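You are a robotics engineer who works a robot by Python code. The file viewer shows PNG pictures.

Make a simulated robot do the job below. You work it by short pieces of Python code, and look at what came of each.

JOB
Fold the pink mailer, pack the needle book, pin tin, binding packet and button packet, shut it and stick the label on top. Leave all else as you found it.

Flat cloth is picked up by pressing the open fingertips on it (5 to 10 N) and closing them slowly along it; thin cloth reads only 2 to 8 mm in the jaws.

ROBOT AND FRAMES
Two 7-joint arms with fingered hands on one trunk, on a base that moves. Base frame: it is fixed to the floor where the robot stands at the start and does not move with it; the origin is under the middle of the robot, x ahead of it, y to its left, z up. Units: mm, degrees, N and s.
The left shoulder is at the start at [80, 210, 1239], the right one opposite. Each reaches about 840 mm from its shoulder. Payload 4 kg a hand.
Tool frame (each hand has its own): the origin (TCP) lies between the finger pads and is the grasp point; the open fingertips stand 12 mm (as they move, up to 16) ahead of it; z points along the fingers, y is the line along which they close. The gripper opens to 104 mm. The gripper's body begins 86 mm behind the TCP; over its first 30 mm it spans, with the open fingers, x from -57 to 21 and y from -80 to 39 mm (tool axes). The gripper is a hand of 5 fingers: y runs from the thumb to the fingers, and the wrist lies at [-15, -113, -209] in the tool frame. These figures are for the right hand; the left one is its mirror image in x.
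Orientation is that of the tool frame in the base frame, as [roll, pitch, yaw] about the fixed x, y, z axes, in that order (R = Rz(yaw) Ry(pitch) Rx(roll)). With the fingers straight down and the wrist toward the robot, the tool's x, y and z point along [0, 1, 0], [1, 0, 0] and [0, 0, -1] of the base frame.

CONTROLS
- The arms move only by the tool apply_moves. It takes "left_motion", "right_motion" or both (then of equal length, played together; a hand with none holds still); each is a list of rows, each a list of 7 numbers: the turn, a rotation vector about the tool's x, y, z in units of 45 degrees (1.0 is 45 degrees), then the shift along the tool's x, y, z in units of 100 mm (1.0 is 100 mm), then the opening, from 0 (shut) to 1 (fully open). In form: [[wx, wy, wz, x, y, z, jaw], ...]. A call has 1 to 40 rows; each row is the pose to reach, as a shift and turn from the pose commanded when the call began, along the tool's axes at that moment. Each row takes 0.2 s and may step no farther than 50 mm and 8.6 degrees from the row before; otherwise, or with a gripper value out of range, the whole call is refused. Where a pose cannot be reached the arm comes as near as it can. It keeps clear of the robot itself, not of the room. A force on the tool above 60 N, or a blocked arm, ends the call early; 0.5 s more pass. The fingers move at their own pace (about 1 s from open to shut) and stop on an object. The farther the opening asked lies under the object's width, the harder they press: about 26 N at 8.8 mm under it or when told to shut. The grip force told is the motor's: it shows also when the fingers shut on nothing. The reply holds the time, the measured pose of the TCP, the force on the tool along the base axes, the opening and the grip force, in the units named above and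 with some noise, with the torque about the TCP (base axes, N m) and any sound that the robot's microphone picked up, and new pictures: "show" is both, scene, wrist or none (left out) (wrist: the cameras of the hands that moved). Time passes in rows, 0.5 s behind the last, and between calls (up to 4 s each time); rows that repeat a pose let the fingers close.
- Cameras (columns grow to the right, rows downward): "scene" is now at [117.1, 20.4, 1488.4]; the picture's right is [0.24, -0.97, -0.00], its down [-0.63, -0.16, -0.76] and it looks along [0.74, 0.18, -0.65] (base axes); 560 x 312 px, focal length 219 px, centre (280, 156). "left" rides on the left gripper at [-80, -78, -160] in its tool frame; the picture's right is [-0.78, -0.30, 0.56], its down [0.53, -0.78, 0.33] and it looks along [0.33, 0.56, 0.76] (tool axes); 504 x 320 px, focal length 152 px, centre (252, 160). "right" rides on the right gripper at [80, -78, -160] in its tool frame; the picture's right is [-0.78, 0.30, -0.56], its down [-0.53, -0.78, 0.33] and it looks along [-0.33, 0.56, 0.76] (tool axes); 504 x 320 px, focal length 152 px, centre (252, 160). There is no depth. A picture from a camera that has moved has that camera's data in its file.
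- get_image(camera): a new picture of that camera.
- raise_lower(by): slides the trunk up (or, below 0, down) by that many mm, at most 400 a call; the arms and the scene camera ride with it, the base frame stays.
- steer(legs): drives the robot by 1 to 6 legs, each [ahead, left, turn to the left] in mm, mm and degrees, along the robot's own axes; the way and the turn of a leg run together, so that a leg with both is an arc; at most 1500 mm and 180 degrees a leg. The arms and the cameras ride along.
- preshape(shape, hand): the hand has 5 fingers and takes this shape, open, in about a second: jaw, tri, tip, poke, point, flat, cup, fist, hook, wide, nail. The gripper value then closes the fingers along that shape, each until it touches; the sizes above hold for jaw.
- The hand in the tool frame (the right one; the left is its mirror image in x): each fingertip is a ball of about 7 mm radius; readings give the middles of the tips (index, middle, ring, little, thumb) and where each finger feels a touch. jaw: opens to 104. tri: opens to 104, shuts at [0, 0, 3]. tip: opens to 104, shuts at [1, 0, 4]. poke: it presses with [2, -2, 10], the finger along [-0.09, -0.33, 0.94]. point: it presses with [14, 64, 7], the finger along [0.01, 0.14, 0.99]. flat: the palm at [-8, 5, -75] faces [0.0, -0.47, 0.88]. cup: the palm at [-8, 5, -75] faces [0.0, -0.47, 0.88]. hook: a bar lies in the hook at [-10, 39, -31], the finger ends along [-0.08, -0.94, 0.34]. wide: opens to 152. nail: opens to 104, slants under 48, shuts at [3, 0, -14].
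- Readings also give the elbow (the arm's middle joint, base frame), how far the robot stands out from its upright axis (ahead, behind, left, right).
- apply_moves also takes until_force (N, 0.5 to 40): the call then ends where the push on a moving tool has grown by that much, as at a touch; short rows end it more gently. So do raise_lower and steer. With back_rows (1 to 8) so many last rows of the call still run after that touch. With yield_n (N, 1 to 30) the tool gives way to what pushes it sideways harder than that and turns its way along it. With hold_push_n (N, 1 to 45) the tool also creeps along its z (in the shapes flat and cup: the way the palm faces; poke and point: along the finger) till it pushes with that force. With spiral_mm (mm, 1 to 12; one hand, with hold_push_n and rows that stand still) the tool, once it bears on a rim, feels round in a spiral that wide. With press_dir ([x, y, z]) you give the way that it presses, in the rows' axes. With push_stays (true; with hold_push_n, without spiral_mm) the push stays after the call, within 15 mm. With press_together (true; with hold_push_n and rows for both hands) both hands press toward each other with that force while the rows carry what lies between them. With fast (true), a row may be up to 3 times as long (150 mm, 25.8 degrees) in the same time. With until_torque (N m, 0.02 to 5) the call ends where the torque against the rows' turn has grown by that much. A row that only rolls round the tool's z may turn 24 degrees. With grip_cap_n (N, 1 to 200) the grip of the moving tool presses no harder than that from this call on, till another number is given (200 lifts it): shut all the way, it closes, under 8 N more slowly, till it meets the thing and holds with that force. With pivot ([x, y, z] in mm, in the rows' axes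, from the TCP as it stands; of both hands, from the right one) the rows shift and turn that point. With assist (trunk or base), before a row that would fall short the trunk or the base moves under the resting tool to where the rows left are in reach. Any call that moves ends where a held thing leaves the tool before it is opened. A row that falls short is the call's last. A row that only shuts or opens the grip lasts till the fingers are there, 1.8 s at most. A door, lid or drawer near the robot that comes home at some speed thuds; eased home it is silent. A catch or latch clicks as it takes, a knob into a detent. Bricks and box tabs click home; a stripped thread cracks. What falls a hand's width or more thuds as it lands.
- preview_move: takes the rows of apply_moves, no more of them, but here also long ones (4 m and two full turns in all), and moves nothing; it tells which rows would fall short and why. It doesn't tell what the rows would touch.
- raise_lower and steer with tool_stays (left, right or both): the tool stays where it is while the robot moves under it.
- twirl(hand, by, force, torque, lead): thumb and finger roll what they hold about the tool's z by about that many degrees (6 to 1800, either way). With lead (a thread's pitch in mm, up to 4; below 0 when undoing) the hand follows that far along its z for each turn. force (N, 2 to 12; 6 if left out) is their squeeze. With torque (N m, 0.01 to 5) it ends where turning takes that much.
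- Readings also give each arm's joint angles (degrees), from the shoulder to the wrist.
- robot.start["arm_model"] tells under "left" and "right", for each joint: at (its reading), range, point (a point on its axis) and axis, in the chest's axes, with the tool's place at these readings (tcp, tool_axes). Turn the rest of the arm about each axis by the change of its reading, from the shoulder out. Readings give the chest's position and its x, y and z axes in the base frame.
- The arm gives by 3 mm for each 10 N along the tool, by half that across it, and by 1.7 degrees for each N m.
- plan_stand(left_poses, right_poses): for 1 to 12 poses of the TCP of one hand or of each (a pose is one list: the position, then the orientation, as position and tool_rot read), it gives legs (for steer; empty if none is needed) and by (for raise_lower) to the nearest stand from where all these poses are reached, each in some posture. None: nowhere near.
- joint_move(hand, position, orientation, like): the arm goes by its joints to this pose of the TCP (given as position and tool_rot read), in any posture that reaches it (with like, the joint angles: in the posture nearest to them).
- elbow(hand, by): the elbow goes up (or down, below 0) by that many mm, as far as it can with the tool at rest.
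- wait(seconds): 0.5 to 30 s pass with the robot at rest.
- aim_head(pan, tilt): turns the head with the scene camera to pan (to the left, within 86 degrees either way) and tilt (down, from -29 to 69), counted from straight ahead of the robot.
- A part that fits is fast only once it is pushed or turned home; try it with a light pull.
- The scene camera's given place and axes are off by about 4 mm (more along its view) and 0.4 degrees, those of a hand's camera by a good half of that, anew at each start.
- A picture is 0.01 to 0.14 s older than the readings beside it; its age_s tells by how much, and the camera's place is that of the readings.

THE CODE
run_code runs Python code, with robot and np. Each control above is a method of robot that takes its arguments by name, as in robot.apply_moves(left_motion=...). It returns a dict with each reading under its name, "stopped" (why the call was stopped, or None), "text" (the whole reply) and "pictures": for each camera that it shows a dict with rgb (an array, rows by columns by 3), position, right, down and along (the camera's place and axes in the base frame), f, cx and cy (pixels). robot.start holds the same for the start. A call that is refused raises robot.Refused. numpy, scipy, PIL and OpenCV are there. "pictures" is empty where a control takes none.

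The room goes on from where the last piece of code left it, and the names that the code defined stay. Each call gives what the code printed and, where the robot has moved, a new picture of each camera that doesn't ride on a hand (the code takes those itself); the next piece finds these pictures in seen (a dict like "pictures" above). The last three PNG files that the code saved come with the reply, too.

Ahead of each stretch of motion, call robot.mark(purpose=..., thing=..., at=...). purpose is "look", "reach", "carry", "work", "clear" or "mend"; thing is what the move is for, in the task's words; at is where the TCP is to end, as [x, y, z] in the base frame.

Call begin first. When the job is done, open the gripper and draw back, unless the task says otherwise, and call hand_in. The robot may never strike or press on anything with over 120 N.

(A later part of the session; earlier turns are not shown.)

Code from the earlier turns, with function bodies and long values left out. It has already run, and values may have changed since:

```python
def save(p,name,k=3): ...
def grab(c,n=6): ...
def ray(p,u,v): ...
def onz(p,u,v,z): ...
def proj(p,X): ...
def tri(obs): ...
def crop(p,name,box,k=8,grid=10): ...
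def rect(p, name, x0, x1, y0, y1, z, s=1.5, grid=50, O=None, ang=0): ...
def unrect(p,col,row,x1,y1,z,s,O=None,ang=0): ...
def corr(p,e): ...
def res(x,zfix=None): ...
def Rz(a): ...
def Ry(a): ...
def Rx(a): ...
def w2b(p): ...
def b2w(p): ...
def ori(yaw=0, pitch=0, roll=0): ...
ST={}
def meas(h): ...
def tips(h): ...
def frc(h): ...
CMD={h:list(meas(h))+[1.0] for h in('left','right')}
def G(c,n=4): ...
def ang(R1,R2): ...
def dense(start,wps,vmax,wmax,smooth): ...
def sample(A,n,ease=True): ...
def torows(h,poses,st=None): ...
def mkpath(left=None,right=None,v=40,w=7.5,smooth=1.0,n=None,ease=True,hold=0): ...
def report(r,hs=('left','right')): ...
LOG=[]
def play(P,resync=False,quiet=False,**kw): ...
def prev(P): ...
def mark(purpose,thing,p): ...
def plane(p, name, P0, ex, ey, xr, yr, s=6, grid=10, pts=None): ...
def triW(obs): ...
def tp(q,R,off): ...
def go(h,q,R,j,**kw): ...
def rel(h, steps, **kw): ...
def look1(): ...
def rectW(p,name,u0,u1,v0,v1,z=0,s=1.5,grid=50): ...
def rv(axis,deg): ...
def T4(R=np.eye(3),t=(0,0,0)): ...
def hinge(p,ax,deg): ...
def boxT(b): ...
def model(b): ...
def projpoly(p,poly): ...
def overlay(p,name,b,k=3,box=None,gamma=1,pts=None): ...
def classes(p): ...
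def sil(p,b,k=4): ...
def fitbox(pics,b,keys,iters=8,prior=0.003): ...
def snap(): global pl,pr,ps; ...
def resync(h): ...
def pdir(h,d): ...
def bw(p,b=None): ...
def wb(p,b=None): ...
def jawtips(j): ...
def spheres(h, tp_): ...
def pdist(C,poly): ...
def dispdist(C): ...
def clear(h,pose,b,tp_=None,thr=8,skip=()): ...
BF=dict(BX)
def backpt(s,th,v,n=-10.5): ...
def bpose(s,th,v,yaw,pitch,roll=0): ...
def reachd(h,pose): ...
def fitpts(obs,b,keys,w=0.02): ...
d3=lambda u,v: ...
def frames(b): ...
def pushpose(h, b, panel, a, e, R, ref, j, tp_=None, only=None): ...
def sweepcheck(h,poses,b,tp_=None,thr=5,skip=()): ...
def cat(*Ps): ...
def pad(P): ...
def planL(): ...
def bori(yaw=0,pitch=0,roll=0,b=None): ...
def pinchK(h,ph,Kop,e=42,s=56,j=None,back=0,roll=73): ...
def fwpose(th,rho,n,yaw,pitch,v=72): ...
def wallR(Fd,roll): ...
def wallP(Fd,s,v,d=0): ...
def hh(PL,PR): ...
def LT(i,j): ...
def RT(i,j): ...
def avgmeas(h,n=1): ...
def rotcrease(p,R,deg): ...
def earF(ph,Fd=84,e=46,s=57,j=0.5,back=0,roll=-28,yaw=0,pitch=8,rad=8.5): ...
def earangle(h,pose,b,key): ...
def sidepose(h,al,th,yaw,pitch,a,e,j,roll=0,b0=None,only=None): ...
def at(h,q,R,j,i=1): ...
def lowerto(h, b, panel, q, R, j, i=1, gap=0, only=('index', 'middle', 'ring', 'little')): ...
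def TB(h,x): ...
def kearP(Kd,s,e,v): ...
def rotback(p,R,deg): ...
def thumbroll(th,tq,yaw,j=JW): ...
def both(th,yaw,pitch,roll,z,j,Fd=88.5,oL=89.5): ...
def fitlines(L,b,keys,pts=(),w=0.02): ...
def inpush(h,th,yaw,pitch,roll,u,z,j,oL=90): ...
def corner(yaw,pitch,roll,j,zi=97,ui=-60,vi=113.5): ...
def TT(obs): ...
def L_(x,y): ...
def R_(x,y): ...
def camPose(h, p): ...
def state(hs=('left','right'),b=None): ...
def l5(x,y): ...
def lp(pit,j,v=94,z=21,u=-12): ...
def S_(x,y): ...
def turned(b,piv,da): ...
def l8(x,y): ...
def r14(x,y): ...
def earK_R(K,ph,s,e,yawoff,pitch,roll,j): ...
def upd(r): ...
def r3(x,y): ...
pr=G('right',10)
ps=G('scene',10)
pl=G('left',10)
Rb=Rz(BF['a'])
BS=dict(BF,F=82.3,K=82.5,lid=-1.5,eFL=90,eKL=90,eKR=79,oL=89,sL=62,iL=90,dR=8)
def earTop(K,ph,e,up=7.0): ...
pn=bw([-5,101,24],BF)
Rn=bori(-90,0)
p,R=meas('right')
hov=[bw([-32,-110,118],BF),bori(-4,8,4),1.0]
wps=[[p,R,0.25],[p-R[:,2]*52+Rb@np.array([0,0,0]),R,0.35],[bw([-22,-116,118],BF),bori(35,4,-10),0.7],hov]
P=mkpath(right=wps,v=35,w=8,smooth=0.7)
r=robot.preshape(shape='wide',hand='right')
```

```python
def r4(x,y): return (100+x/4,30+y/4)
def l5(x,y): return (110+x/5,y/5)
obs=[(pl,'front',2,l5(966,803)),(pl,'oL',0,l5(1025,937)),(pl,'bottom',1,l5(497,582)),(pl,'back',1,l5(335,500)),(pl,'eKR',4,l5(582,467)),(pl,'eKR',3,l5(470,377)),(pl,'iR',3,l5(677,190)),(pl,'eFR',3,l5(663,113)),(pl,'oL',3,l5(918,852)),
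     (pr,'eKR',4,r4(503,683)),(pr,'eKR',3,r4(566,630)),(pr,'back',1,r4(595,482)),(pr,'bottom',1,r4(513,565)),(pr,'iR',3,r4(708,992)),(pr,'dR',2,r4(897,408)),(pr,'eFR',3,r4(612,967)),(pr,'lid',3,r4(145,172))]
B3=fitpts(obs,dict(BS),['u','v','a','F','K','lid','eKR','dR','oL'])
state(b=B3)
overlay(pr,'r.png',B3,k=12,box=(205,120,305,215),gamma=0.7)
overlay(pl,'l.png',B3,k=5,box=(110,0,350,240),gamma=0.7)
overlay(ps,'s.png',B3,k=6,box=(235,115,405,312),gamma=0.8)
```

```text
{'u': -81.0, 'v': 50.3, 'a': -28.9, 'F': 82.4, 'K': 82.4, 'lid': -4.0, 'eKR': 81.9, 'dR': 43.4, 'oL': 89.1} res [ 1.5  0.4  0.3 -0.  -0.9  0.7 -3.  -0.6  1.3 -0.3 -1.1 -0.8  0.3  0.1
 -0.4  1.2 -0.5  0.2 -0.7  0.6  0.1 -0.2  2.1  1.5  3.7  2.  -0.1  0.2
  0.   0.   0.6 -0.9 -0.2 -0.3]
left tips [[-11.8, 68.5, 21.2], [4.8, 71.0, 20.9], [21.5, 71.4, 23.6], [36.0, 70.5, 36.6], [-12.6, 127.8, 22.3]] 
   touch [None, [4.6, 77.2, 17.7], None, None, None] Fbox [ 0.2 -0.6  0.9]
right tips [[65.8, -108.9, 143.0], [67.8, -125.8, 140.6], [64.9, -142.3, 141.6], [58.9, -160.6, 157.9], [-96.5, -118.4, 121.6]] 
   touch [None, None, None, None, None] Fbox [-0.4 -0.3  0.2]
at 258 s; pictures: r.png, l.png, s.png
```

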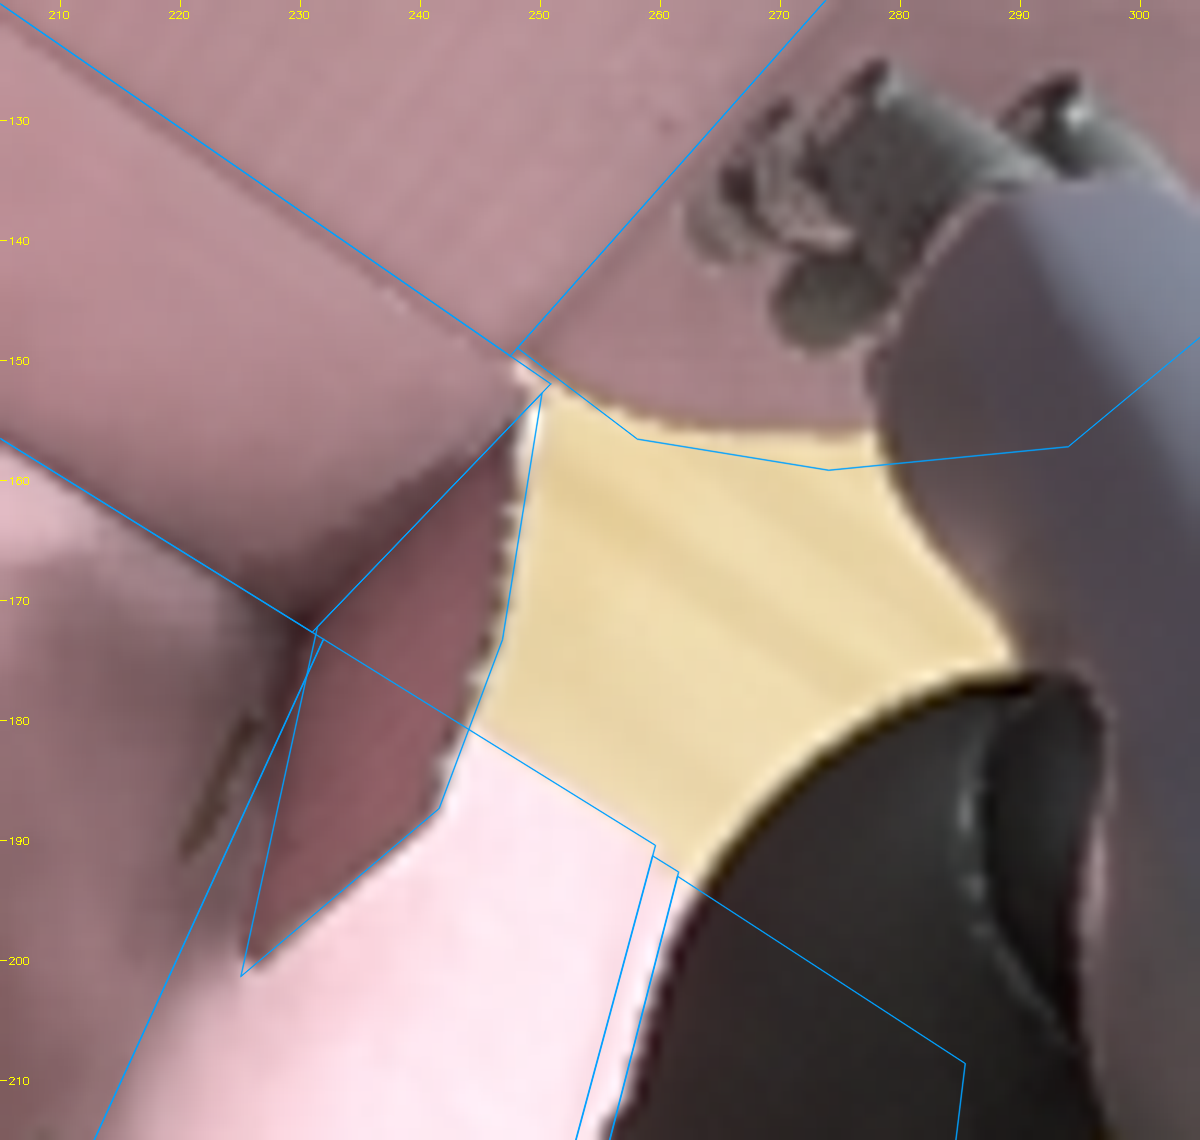

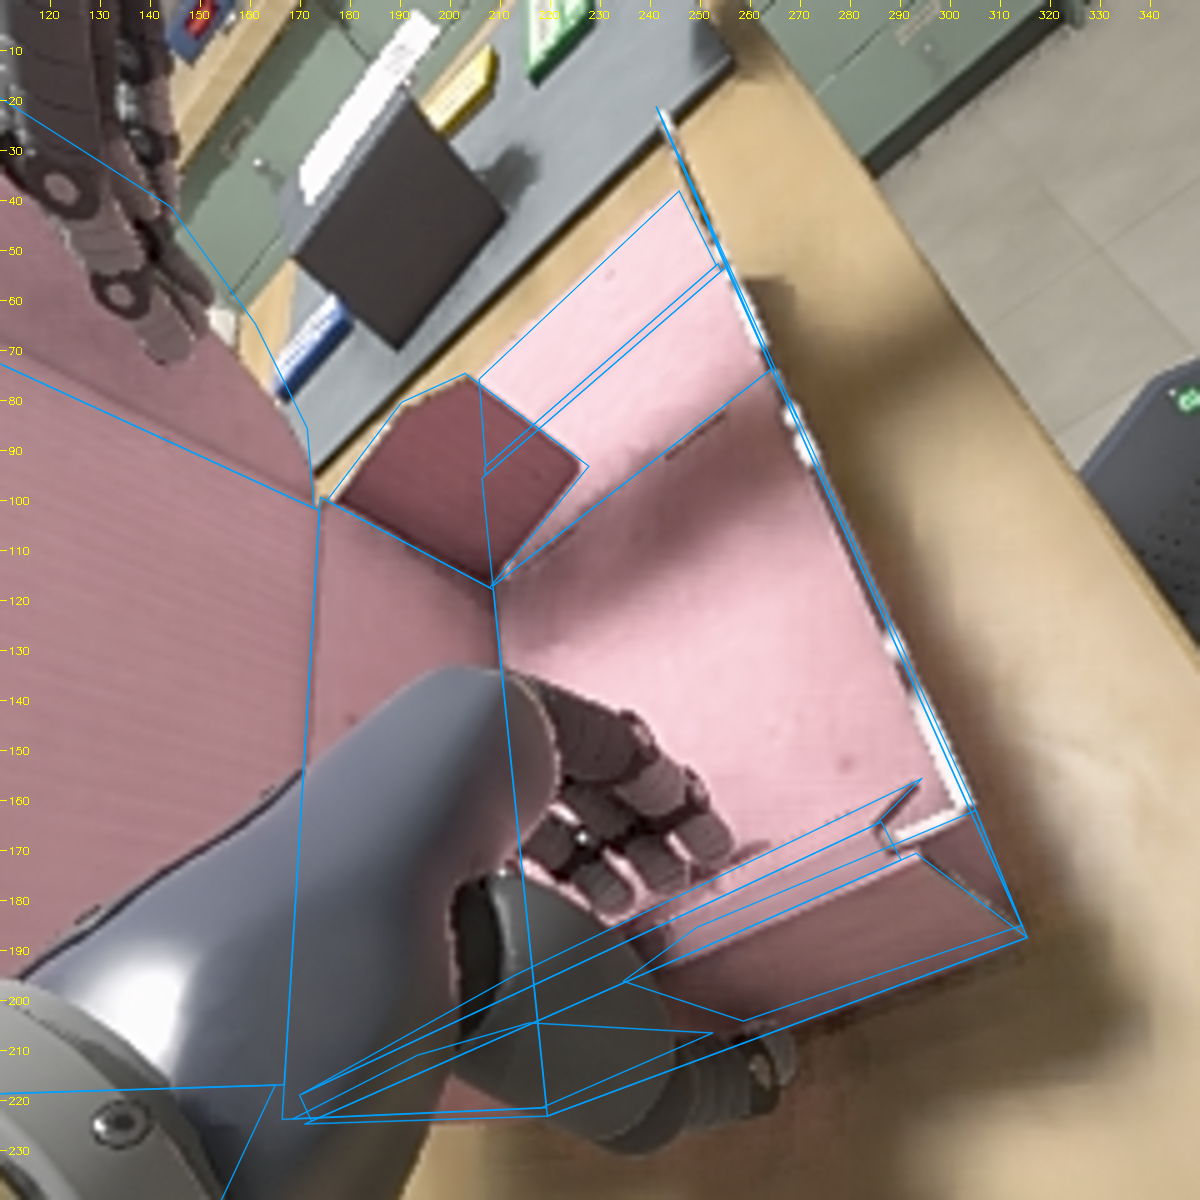

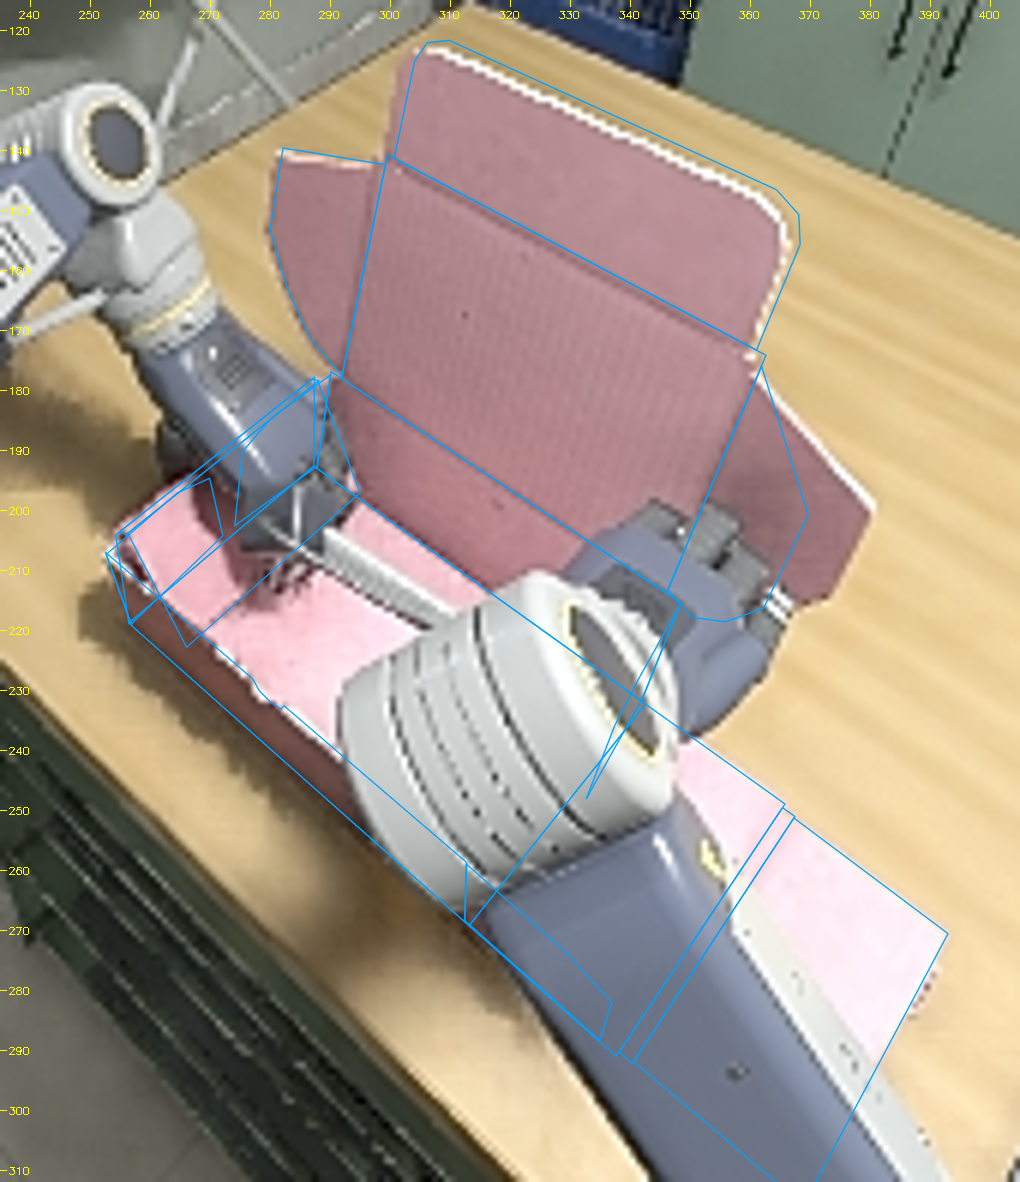

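```python
BF.update(u=B3['u'],v=B3['v'],a=B3['a']); Rb=Rz(BF['a']); BS=dict(B3,dR=8,lid=-2.5,eKR=83)
R=bori(-5,10,2); q=earTop(82.4,83,42); print(q)
mt=np.array([-11.3,73,-4.5])
x=[bw(q+[0,0,12],BF)-R@mt,R,0.88]
print(wb(x[0]+R@np.array([1.5,-74,-6]),BF))
CMD['right'][2]=1.0
P=mkpath(right=[x],v=22,w=6); prev(P)
r=play(P); print(ST['right_fingertips']); state(('right',))
snap()
overlay(pr,'r.png',BS,k=12,box=(215,110,315,205),gamma=0.7)
overlay(pl,'l.png',BS,k=10,box=(150,30,270,130),gamma=0.7)
```

```text
[  45.82325315 -119.61851242   85.28639067]
[-97.46402271 -93.39892699  73.69868378]
2 rows: every row is in reach
right fingertips at the last pose, as now bent (base frame): [[751.0, 357.0, 959.0], [754.0, 340.0, 957.0], [753.0, 324.0, 958.0], [748.0, 305.0, 975.0], [591.0, 328.0, 932.0]]
t 259.4 stopped: None
  left p [-41.5 140.3  26.6] err [0.9 1.6 1.1] aerr 1.3 F [ 0.5 -0.5  0.6] T [-0.02  0.02 -0.02] w 43.7 g 0.2 q [ 23.  60. -54.  44.  79. -96. -99.] elb [-281.  305.  225.]
  right p [-151.   -27.7   80.7] err [ 0.1 -0.7 -1.4] aerr 0.2 F [1.4 0.3 0.5] T [-0.    0.01  0.  ] w 138.6 g 11.4 q [ -22.   26.  -36.   98.  -35. -113.   75.] elb [-394. -196.  109.]
  > left_touch: [-, [12.1, 22.9, 6.7], -, -, -]
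  > right joints allow a turn about the tool's z of: [130.0, -280.0]
[[5.9, 73.8, -8.2], [-11.2, 74.8, -6.0], [-26.6, 74.5, -9.6], [-43.7, 68.2, -28.1], [0.5, -75.8, -7.9]]
right tips [[47.9, -103.0, 100.2], [47.8, -120.0, 97.6], [45.6, -135.4, 100.6], [34.8, -152.2, 117.1], [-99.3, -95.0, 74.0]] 
   touch [None, None, None, None, None] Fbox [1.1 1.  0.5]
at 259 s; pictures: scene, r.png, l.png
```

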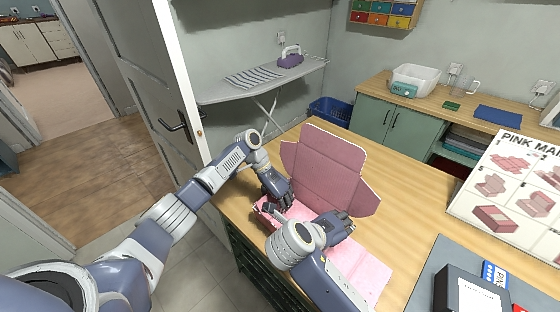

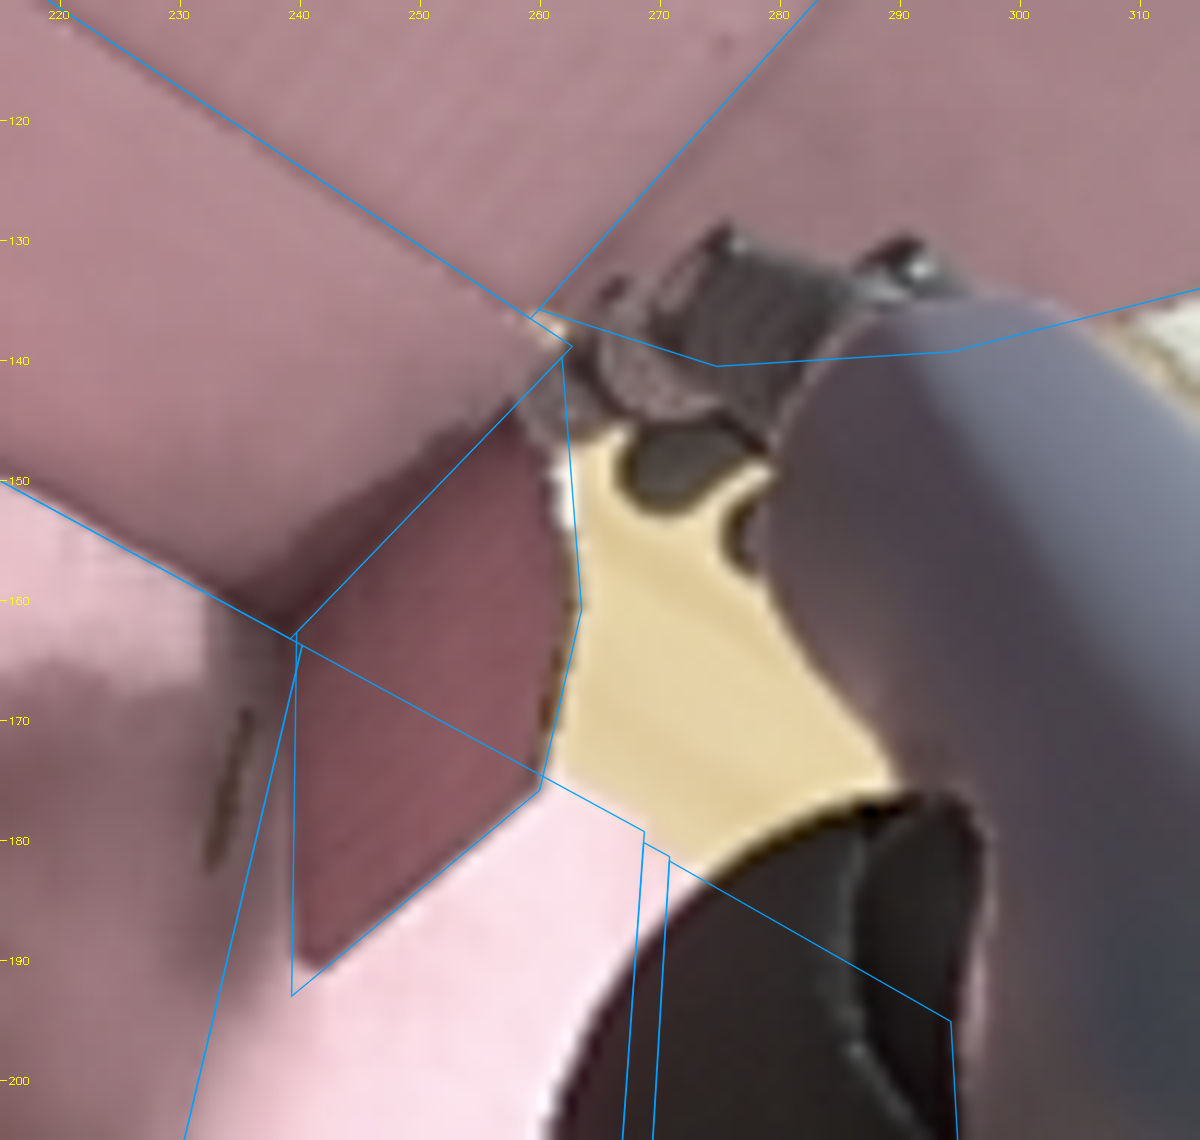

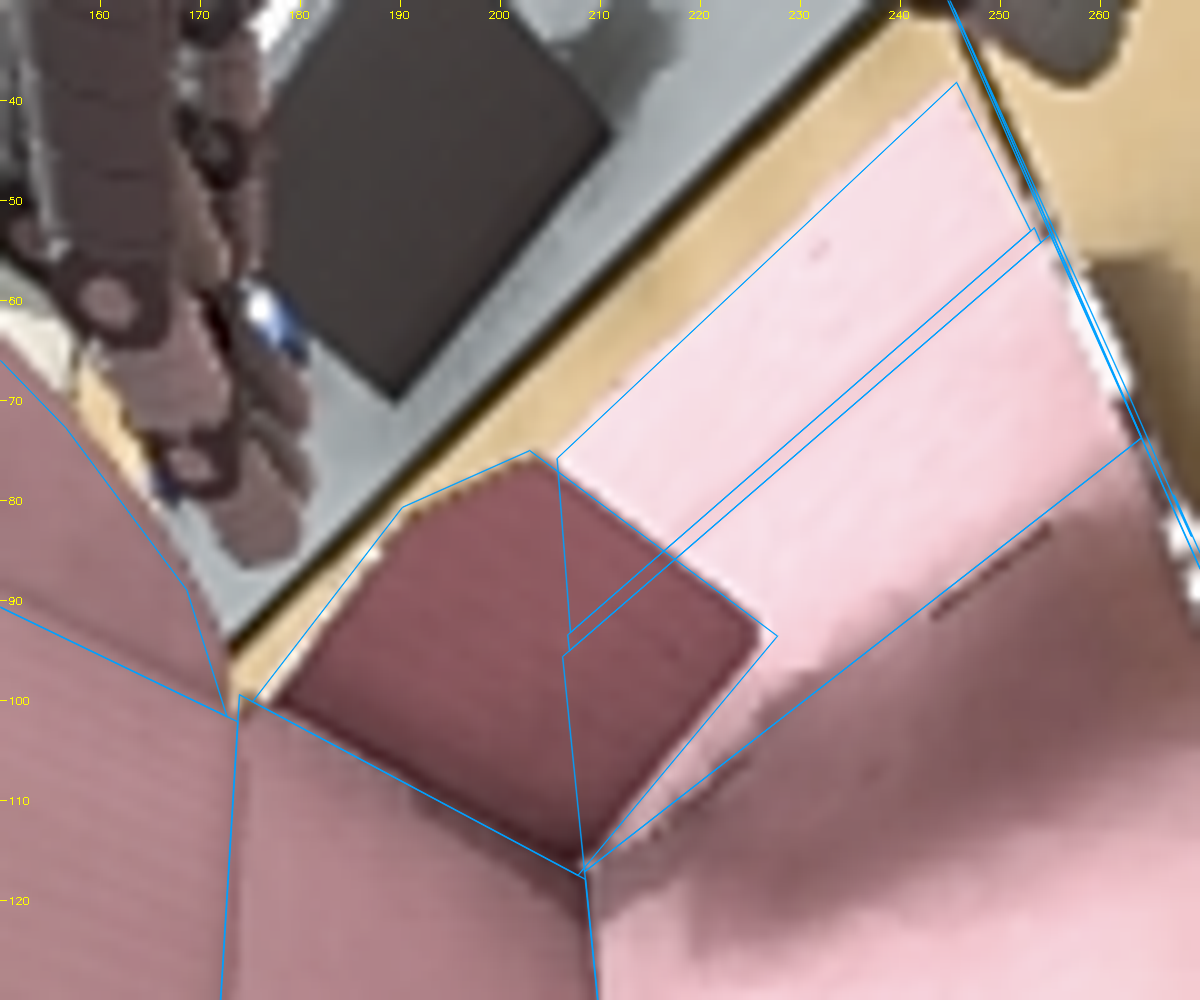

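```python
print(proj(pr,w2b(tips('right')[1])),proj(pl,w2b(tips('right')[0])))
p,R,j=CMD['right']
mark('work','pink mailer',p+[0,0,-22])
r=play({'right':[[p+Rb@np.array([-a,0.7,-d]),R,j] for a,d in((0.5,6),(1,12),(3,16),(5,20))]},until_force=4)
print(ST['right_fingertips']); state()
snap()
overlay(pr,'r.png',BS,k=12,box=(215,110,315,205),gamma=0.7)
overlay(pl,'l.png',BS,k=5,box=(110,0,350,240),gamma=0.7)
```

```text
[271.17902915 149.74941975] [175.22584294  81.87416906]
t 261.0 stopped: stopped in row 4 (right hand): the force on the tool changed by as much as was asked; the commanded pose now lies on the row's line, as far along as the tool got
  left p [-41.6 140.2  26.6] err [0.9 1.5 1.1] aerr 1.3 F [-0.6  0.7  0.7] T [ 0.    0.   -0.03] w 43.6 g 0.0 q [ 23.  60. -54.  44.  79. -96. -99.] elb [-281.  305.  225.]
  right p [-153.4  -23.7   66.7] err [-0.1 -0.1  0.6] aerr 0.0 F [-0.1 -0.5  1.9] T [-0.15 -0.15 -0.03] w 134.2 g 0.0 q [ -22.   24.  -37.   97.  -36. -111.   77.] elb [-401. -197.  105.]
  > left_touch: [-, [11.9, 22.8, 7.2], -, -, -]
  > right_touch: [-, [-13.8, 77.1, 2.0], -, -, -]
  > right joints allow a turn about the tool's z of: [10.0, -280.0]
  > stopped in row 4 (right hand): the force on the tool changed by as much as was asked; the commanded pose now lies on the row's line, as far along as the tool got
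[[6.2, 72.8, -6.8], [-11.4, 74.2, -5.9], [-26.9, 73.9, -8.8], [-42.8, 67.5, -27.8], [-0.3, -75.0, -6.6]]
left tips [[-12.1, 68.5, 21.3], [5.0, 70.9, 20.7], [21.2, 71.4, 23.7], [35.7, 70.6, 36.7], [-12.9, 127.9, 22.4]] 
   touch [None, [5.4, 76.7, 17.4], None, None, None] Fbox [-0.8  0.3  0.7]
right tips [[43.1, -100.2, 85.1], [43.1, -117.9, 83.9], [41.0, -133.3, 86.2], [30.0, -148.9, 103.2], [-102.2, -93.5, 58.3]] 
   touch [None, [47.2, -120.4, 76.6], None, None, None] Fbox [ 0.2 -0.5  1.9]
at 261 s; pictures: scene, r.png, l.png
```

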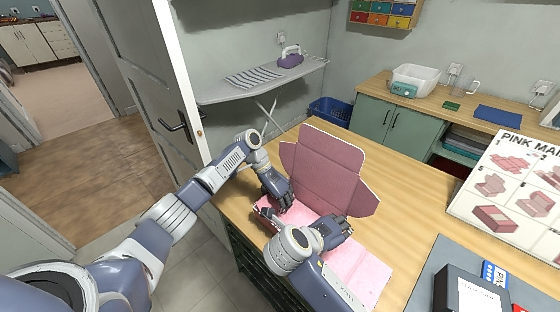

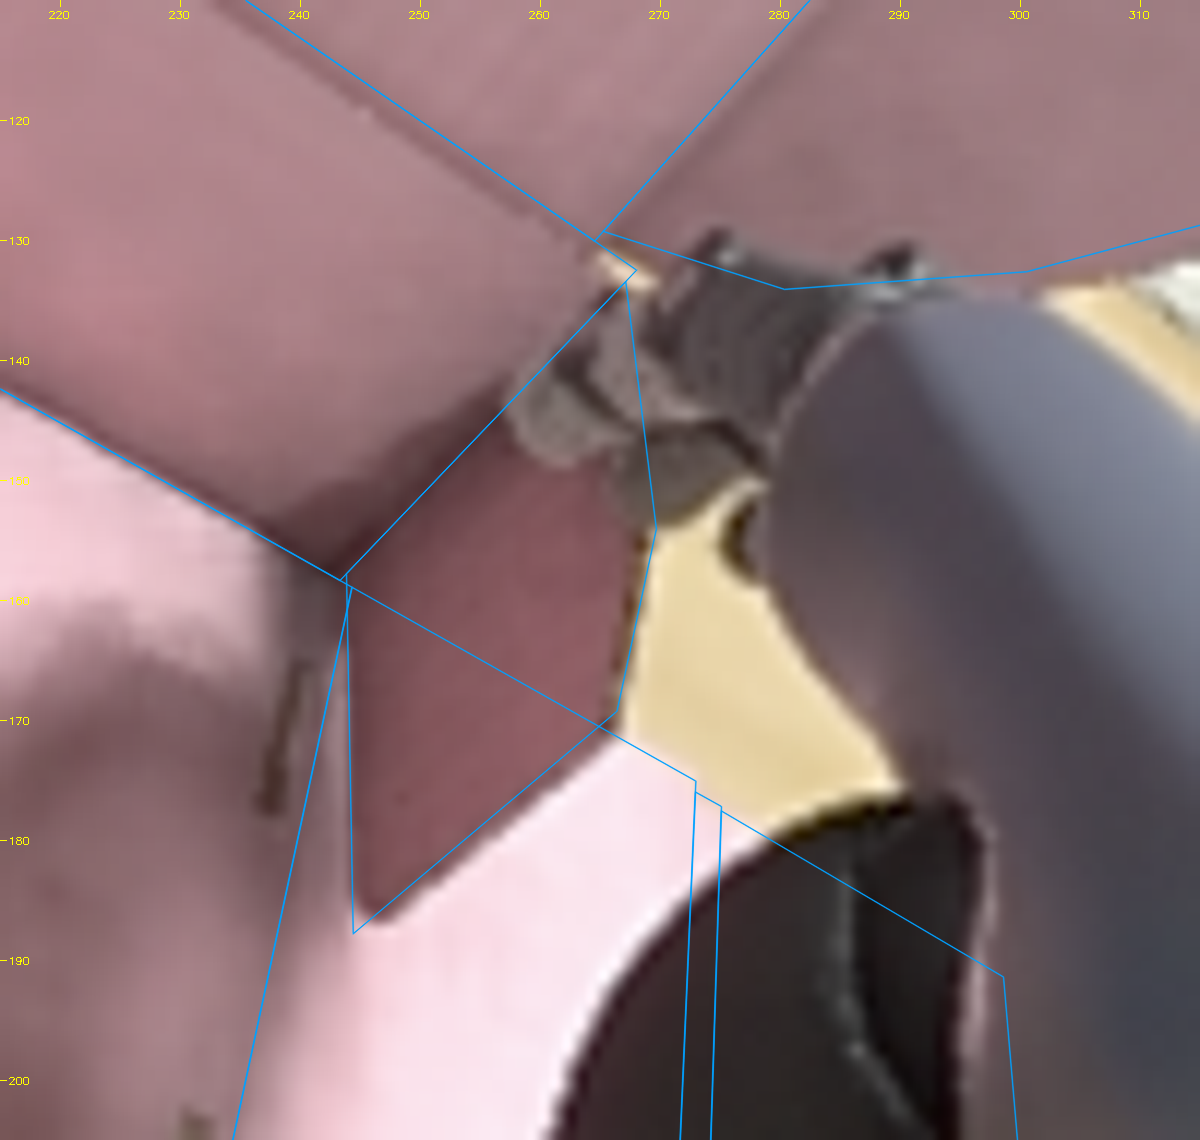

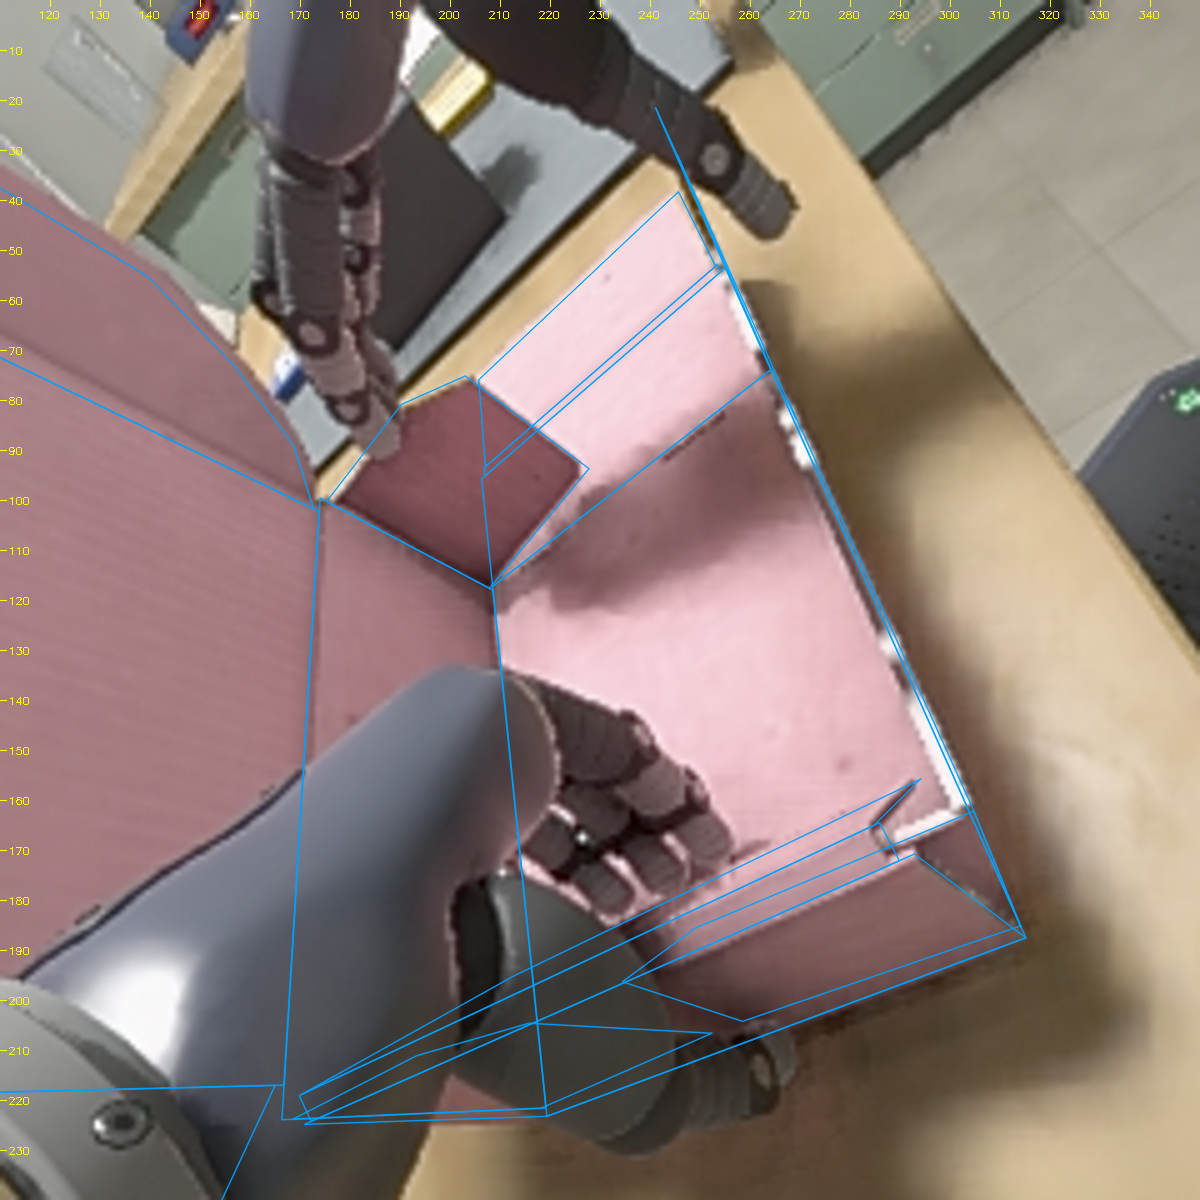

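```python
p,R,j=CMD['right']
rows=[[p+Rb@np.array([3.0*s,-1.5*min(1,2*s),-1.5*min(1,3*s)]),R,0.88-0.196*s] for s in(0.25,0.5,0.75,1,1)]
mark('work','pink mailer',rows[-1][0])
r=play({'right':rows},grip_cap_n=8)
print(ST['right_fingertips']); state()
snap()
BT=dict(BS,F=90,K=90)
overlay(pr,'r.png',BT,k=5,box=(130,80,370,290),gamma=0.7)
overlay(pl,'l.png',BT,k=5,box=(110,0,350,240),gamma=0.7)
```

```text
t 262.7 stopped: None
  left p [-42.5 140.1  25.4] err [-0.1  1.4 -0.1] aerr 1.3 F [ 0.6 -0.3  0.3] T [-0.04 -0.   -0.04] w 43.7 g 0.0 q [ 23.  60. -54.  44.  79. -96. -99.] elb [-281.  305.  225.]
  right p [-153.2  -26.8   67.4] err [-1.8 -0.4  2.8] aerr 0.4 F [-2.9 -0.3  7. ] T [-0.29 -0.28 -0.06] w 127.3 g 5.2 q [ -22.   24.  -37.   97.  -36. -111.   76.] elb [-402. -199.  106.]
  > left_touch: [-, [12.9, 22.8, 6.2], -, -, [-0.8, -22.7, 2.5]]
  > right_touch: [-, [-14.1, 74.1, 2.2], -, -, [0.1, -56.8, -23.4]]
  > right joints allow a turn about the tool's z of: [10.0, -280.0]
[[5.4, 68.6, -3.7], [-11.2, 72.1, -4.8], [-27.3, 66.3, -4.2], [-43.0, 63.9, -24.0], [-0.5, -65.4, -3.0]]
left tips [[-12.8, 68.0, 20.1], [4.3, 70.4, 19.5], [20.5, 70.9, 22.5], [35.0, 70.1, 35.5], [-13.6, 127.3, 21.2]] 
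   touch [None, [5.7, 76.3, 17.2], None, None, [-13.4, 119.7, 21.9]] Fbox [0.7 0.  0.3]
right tips [[41.0, -103.2, 82.3], [42.8, -120.1, 83.5], [35.9, -135.6, 81.4], [28.5, -151.3, 100.0], [-90.5, -97.2, 56.8]] 
   touch [None, [45.8, -123.0, 76.9], None, None, [-85.9, -97.6, 78.4]] Fbox [-2.4 -1.7  7. ]
at 263 s; pictures: scene, r.png, l.png
```

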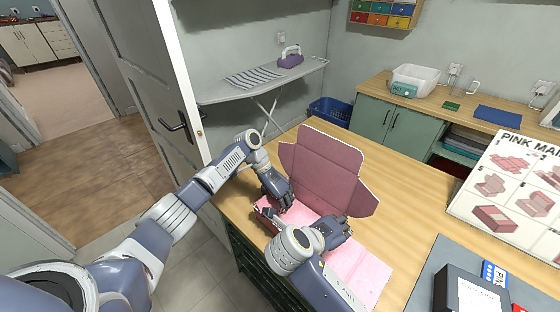

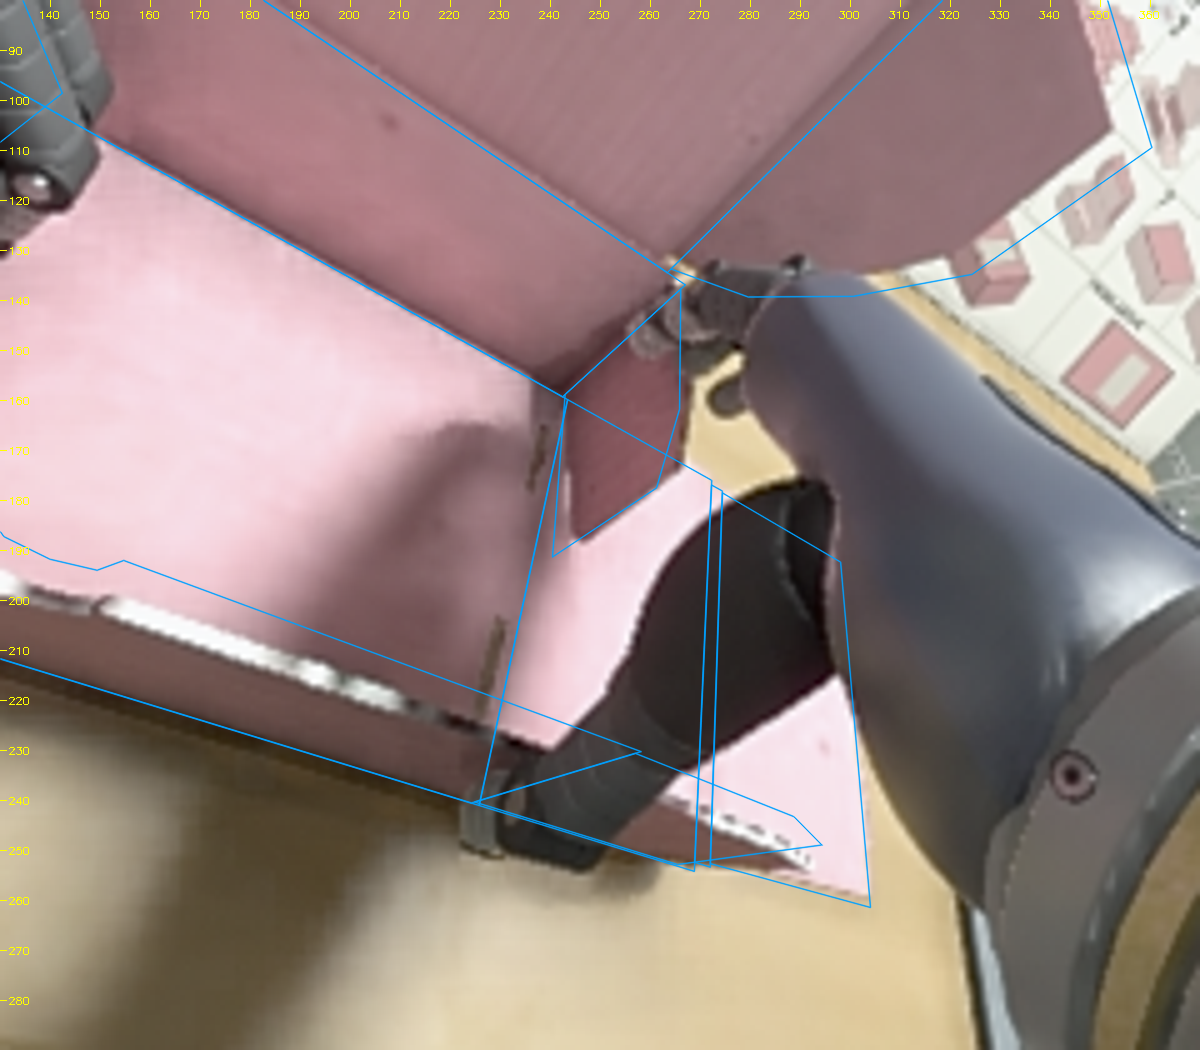

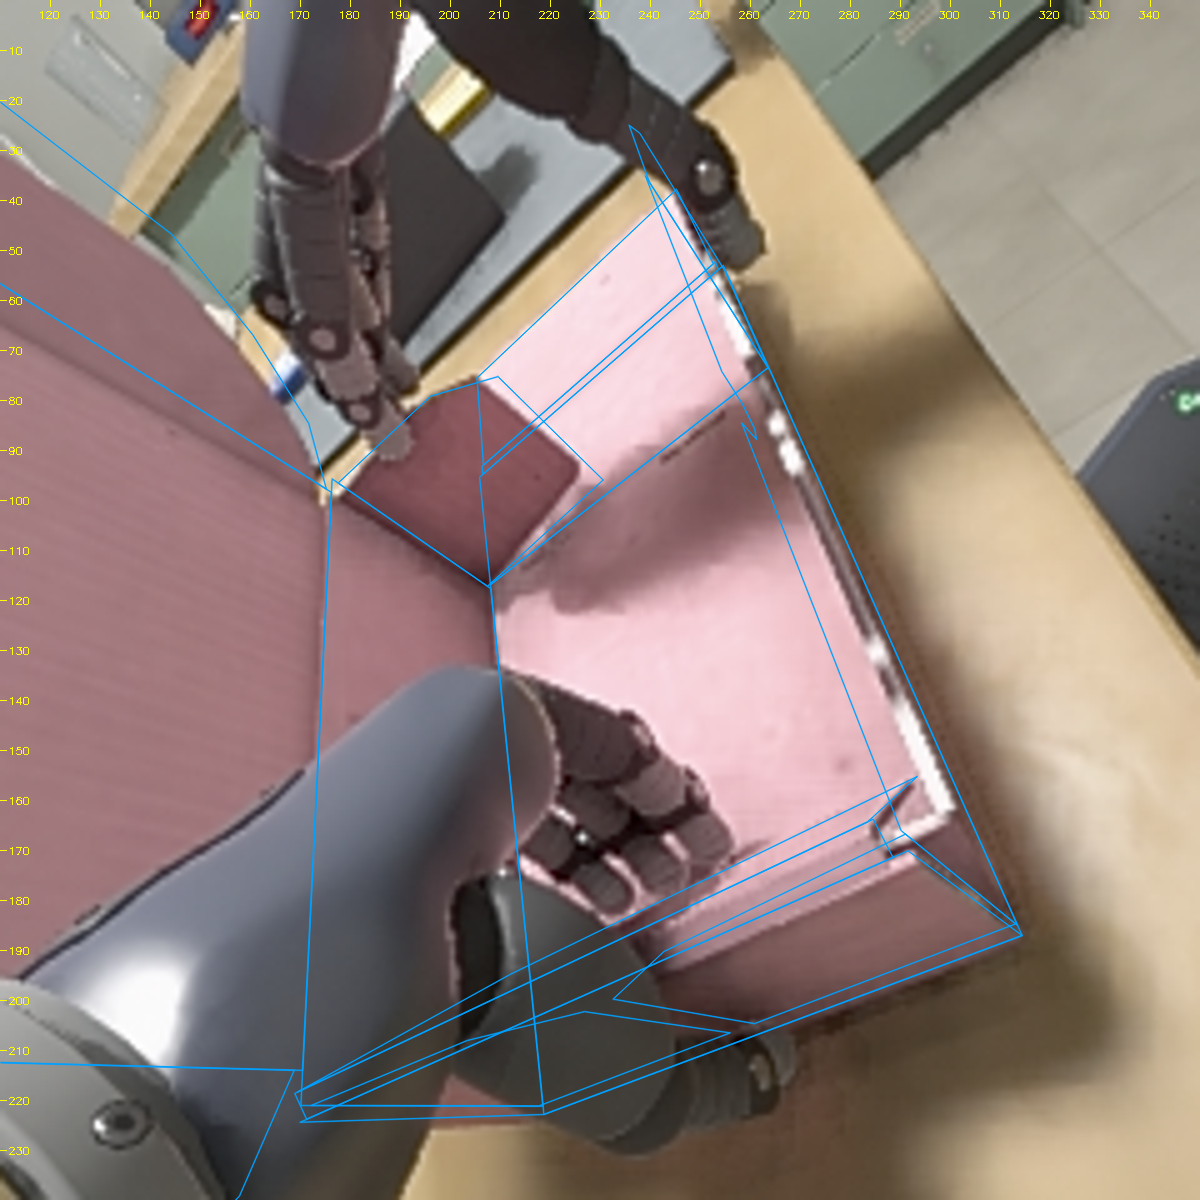

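```python
p,R,j=CMD['right']
r=play({'right':[[p,R,0.6]]*2},grip_cap_n=14)
print(ST['right_fingertips']); state()
snap()
overlay(pr,'r.png',BT,k=5,box=(130,80,370,290),gamma=0.7)
overlay(pl,'l.png',BT,k=5,box=(110,0,350,240),gamma=0.7)
```

```text
t 263.7 stopped: None
  left p [-42.5 140.2  25.5] err [ 0.   1.5 -0. ] aerr 1.3 F [ 0.9 -0.8  0. ] T [-0.02  0.05 -0.03] w 43.7 g 0.1 q [ 23.  60. -54.  44.  79. -96. -99.] elb [-281.  305.  225.]
  right p [-153.3  -26.8   67.7] err [-1.9 -0.3  3.1] aerr 0.5 F [-2.7  0.5  6. ] T [-0.3  -0.32  0.  ] w 126.0 g 5.0 q [ -22.   24.  -37.   97.  -36. -111.   76.] elb [-402. -199.  106.]
  > left_mean force: [0.13, -0.11, 0.05]
  > left_touch: [-, [11.0, 22.6, 6.5], -, -, [-1.3, -23.1, 3.2]]
  > right_mean force: [-2.83, -1.44, 6.39]
  > right_touch: [-, [-13.3, 74.3, 3.7], -, -, [0.3, -54.2, -21.7]]
  > right joints allow a turn about the tool's z of: [10.0, -280.0]
[[5.2, 67.7, -2.6], [-11.4, 71.2, -3.5], [-27.5, 66.5, -3.1], [-43.0, 62.8, -23.3], [-0.1, -65.4, -1.8]]
left tips [[-12.8, 68.1, 20.2], [4.3, 70.5, 19.6], [20.5, 71.0, 22.7], [35.0, 70.2, 35.6], [-13.6, 127.4, 21.3]] 
   touch [None, [3.8, 76.3, 17.0], None, None, [-13.9, 120.1, 21.3]] Fbox [ 1.2 -0.3  0. ]
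right tips [[40.2, -103.2, 81.5], [42.1, -120.0, 82.5], [36.2, -135.6, 80.8], [27.5, -151.0, 99.5], [-90.4, -96.9, 55.8]] 
   touch [None, [46.3, -122.1, 76.0], None, None, [-83.1, -97.7, 77.5]] Fbox [-2.6 -0.9  6. ]
at 264 s; pictures: scene, r.png, l.png
```

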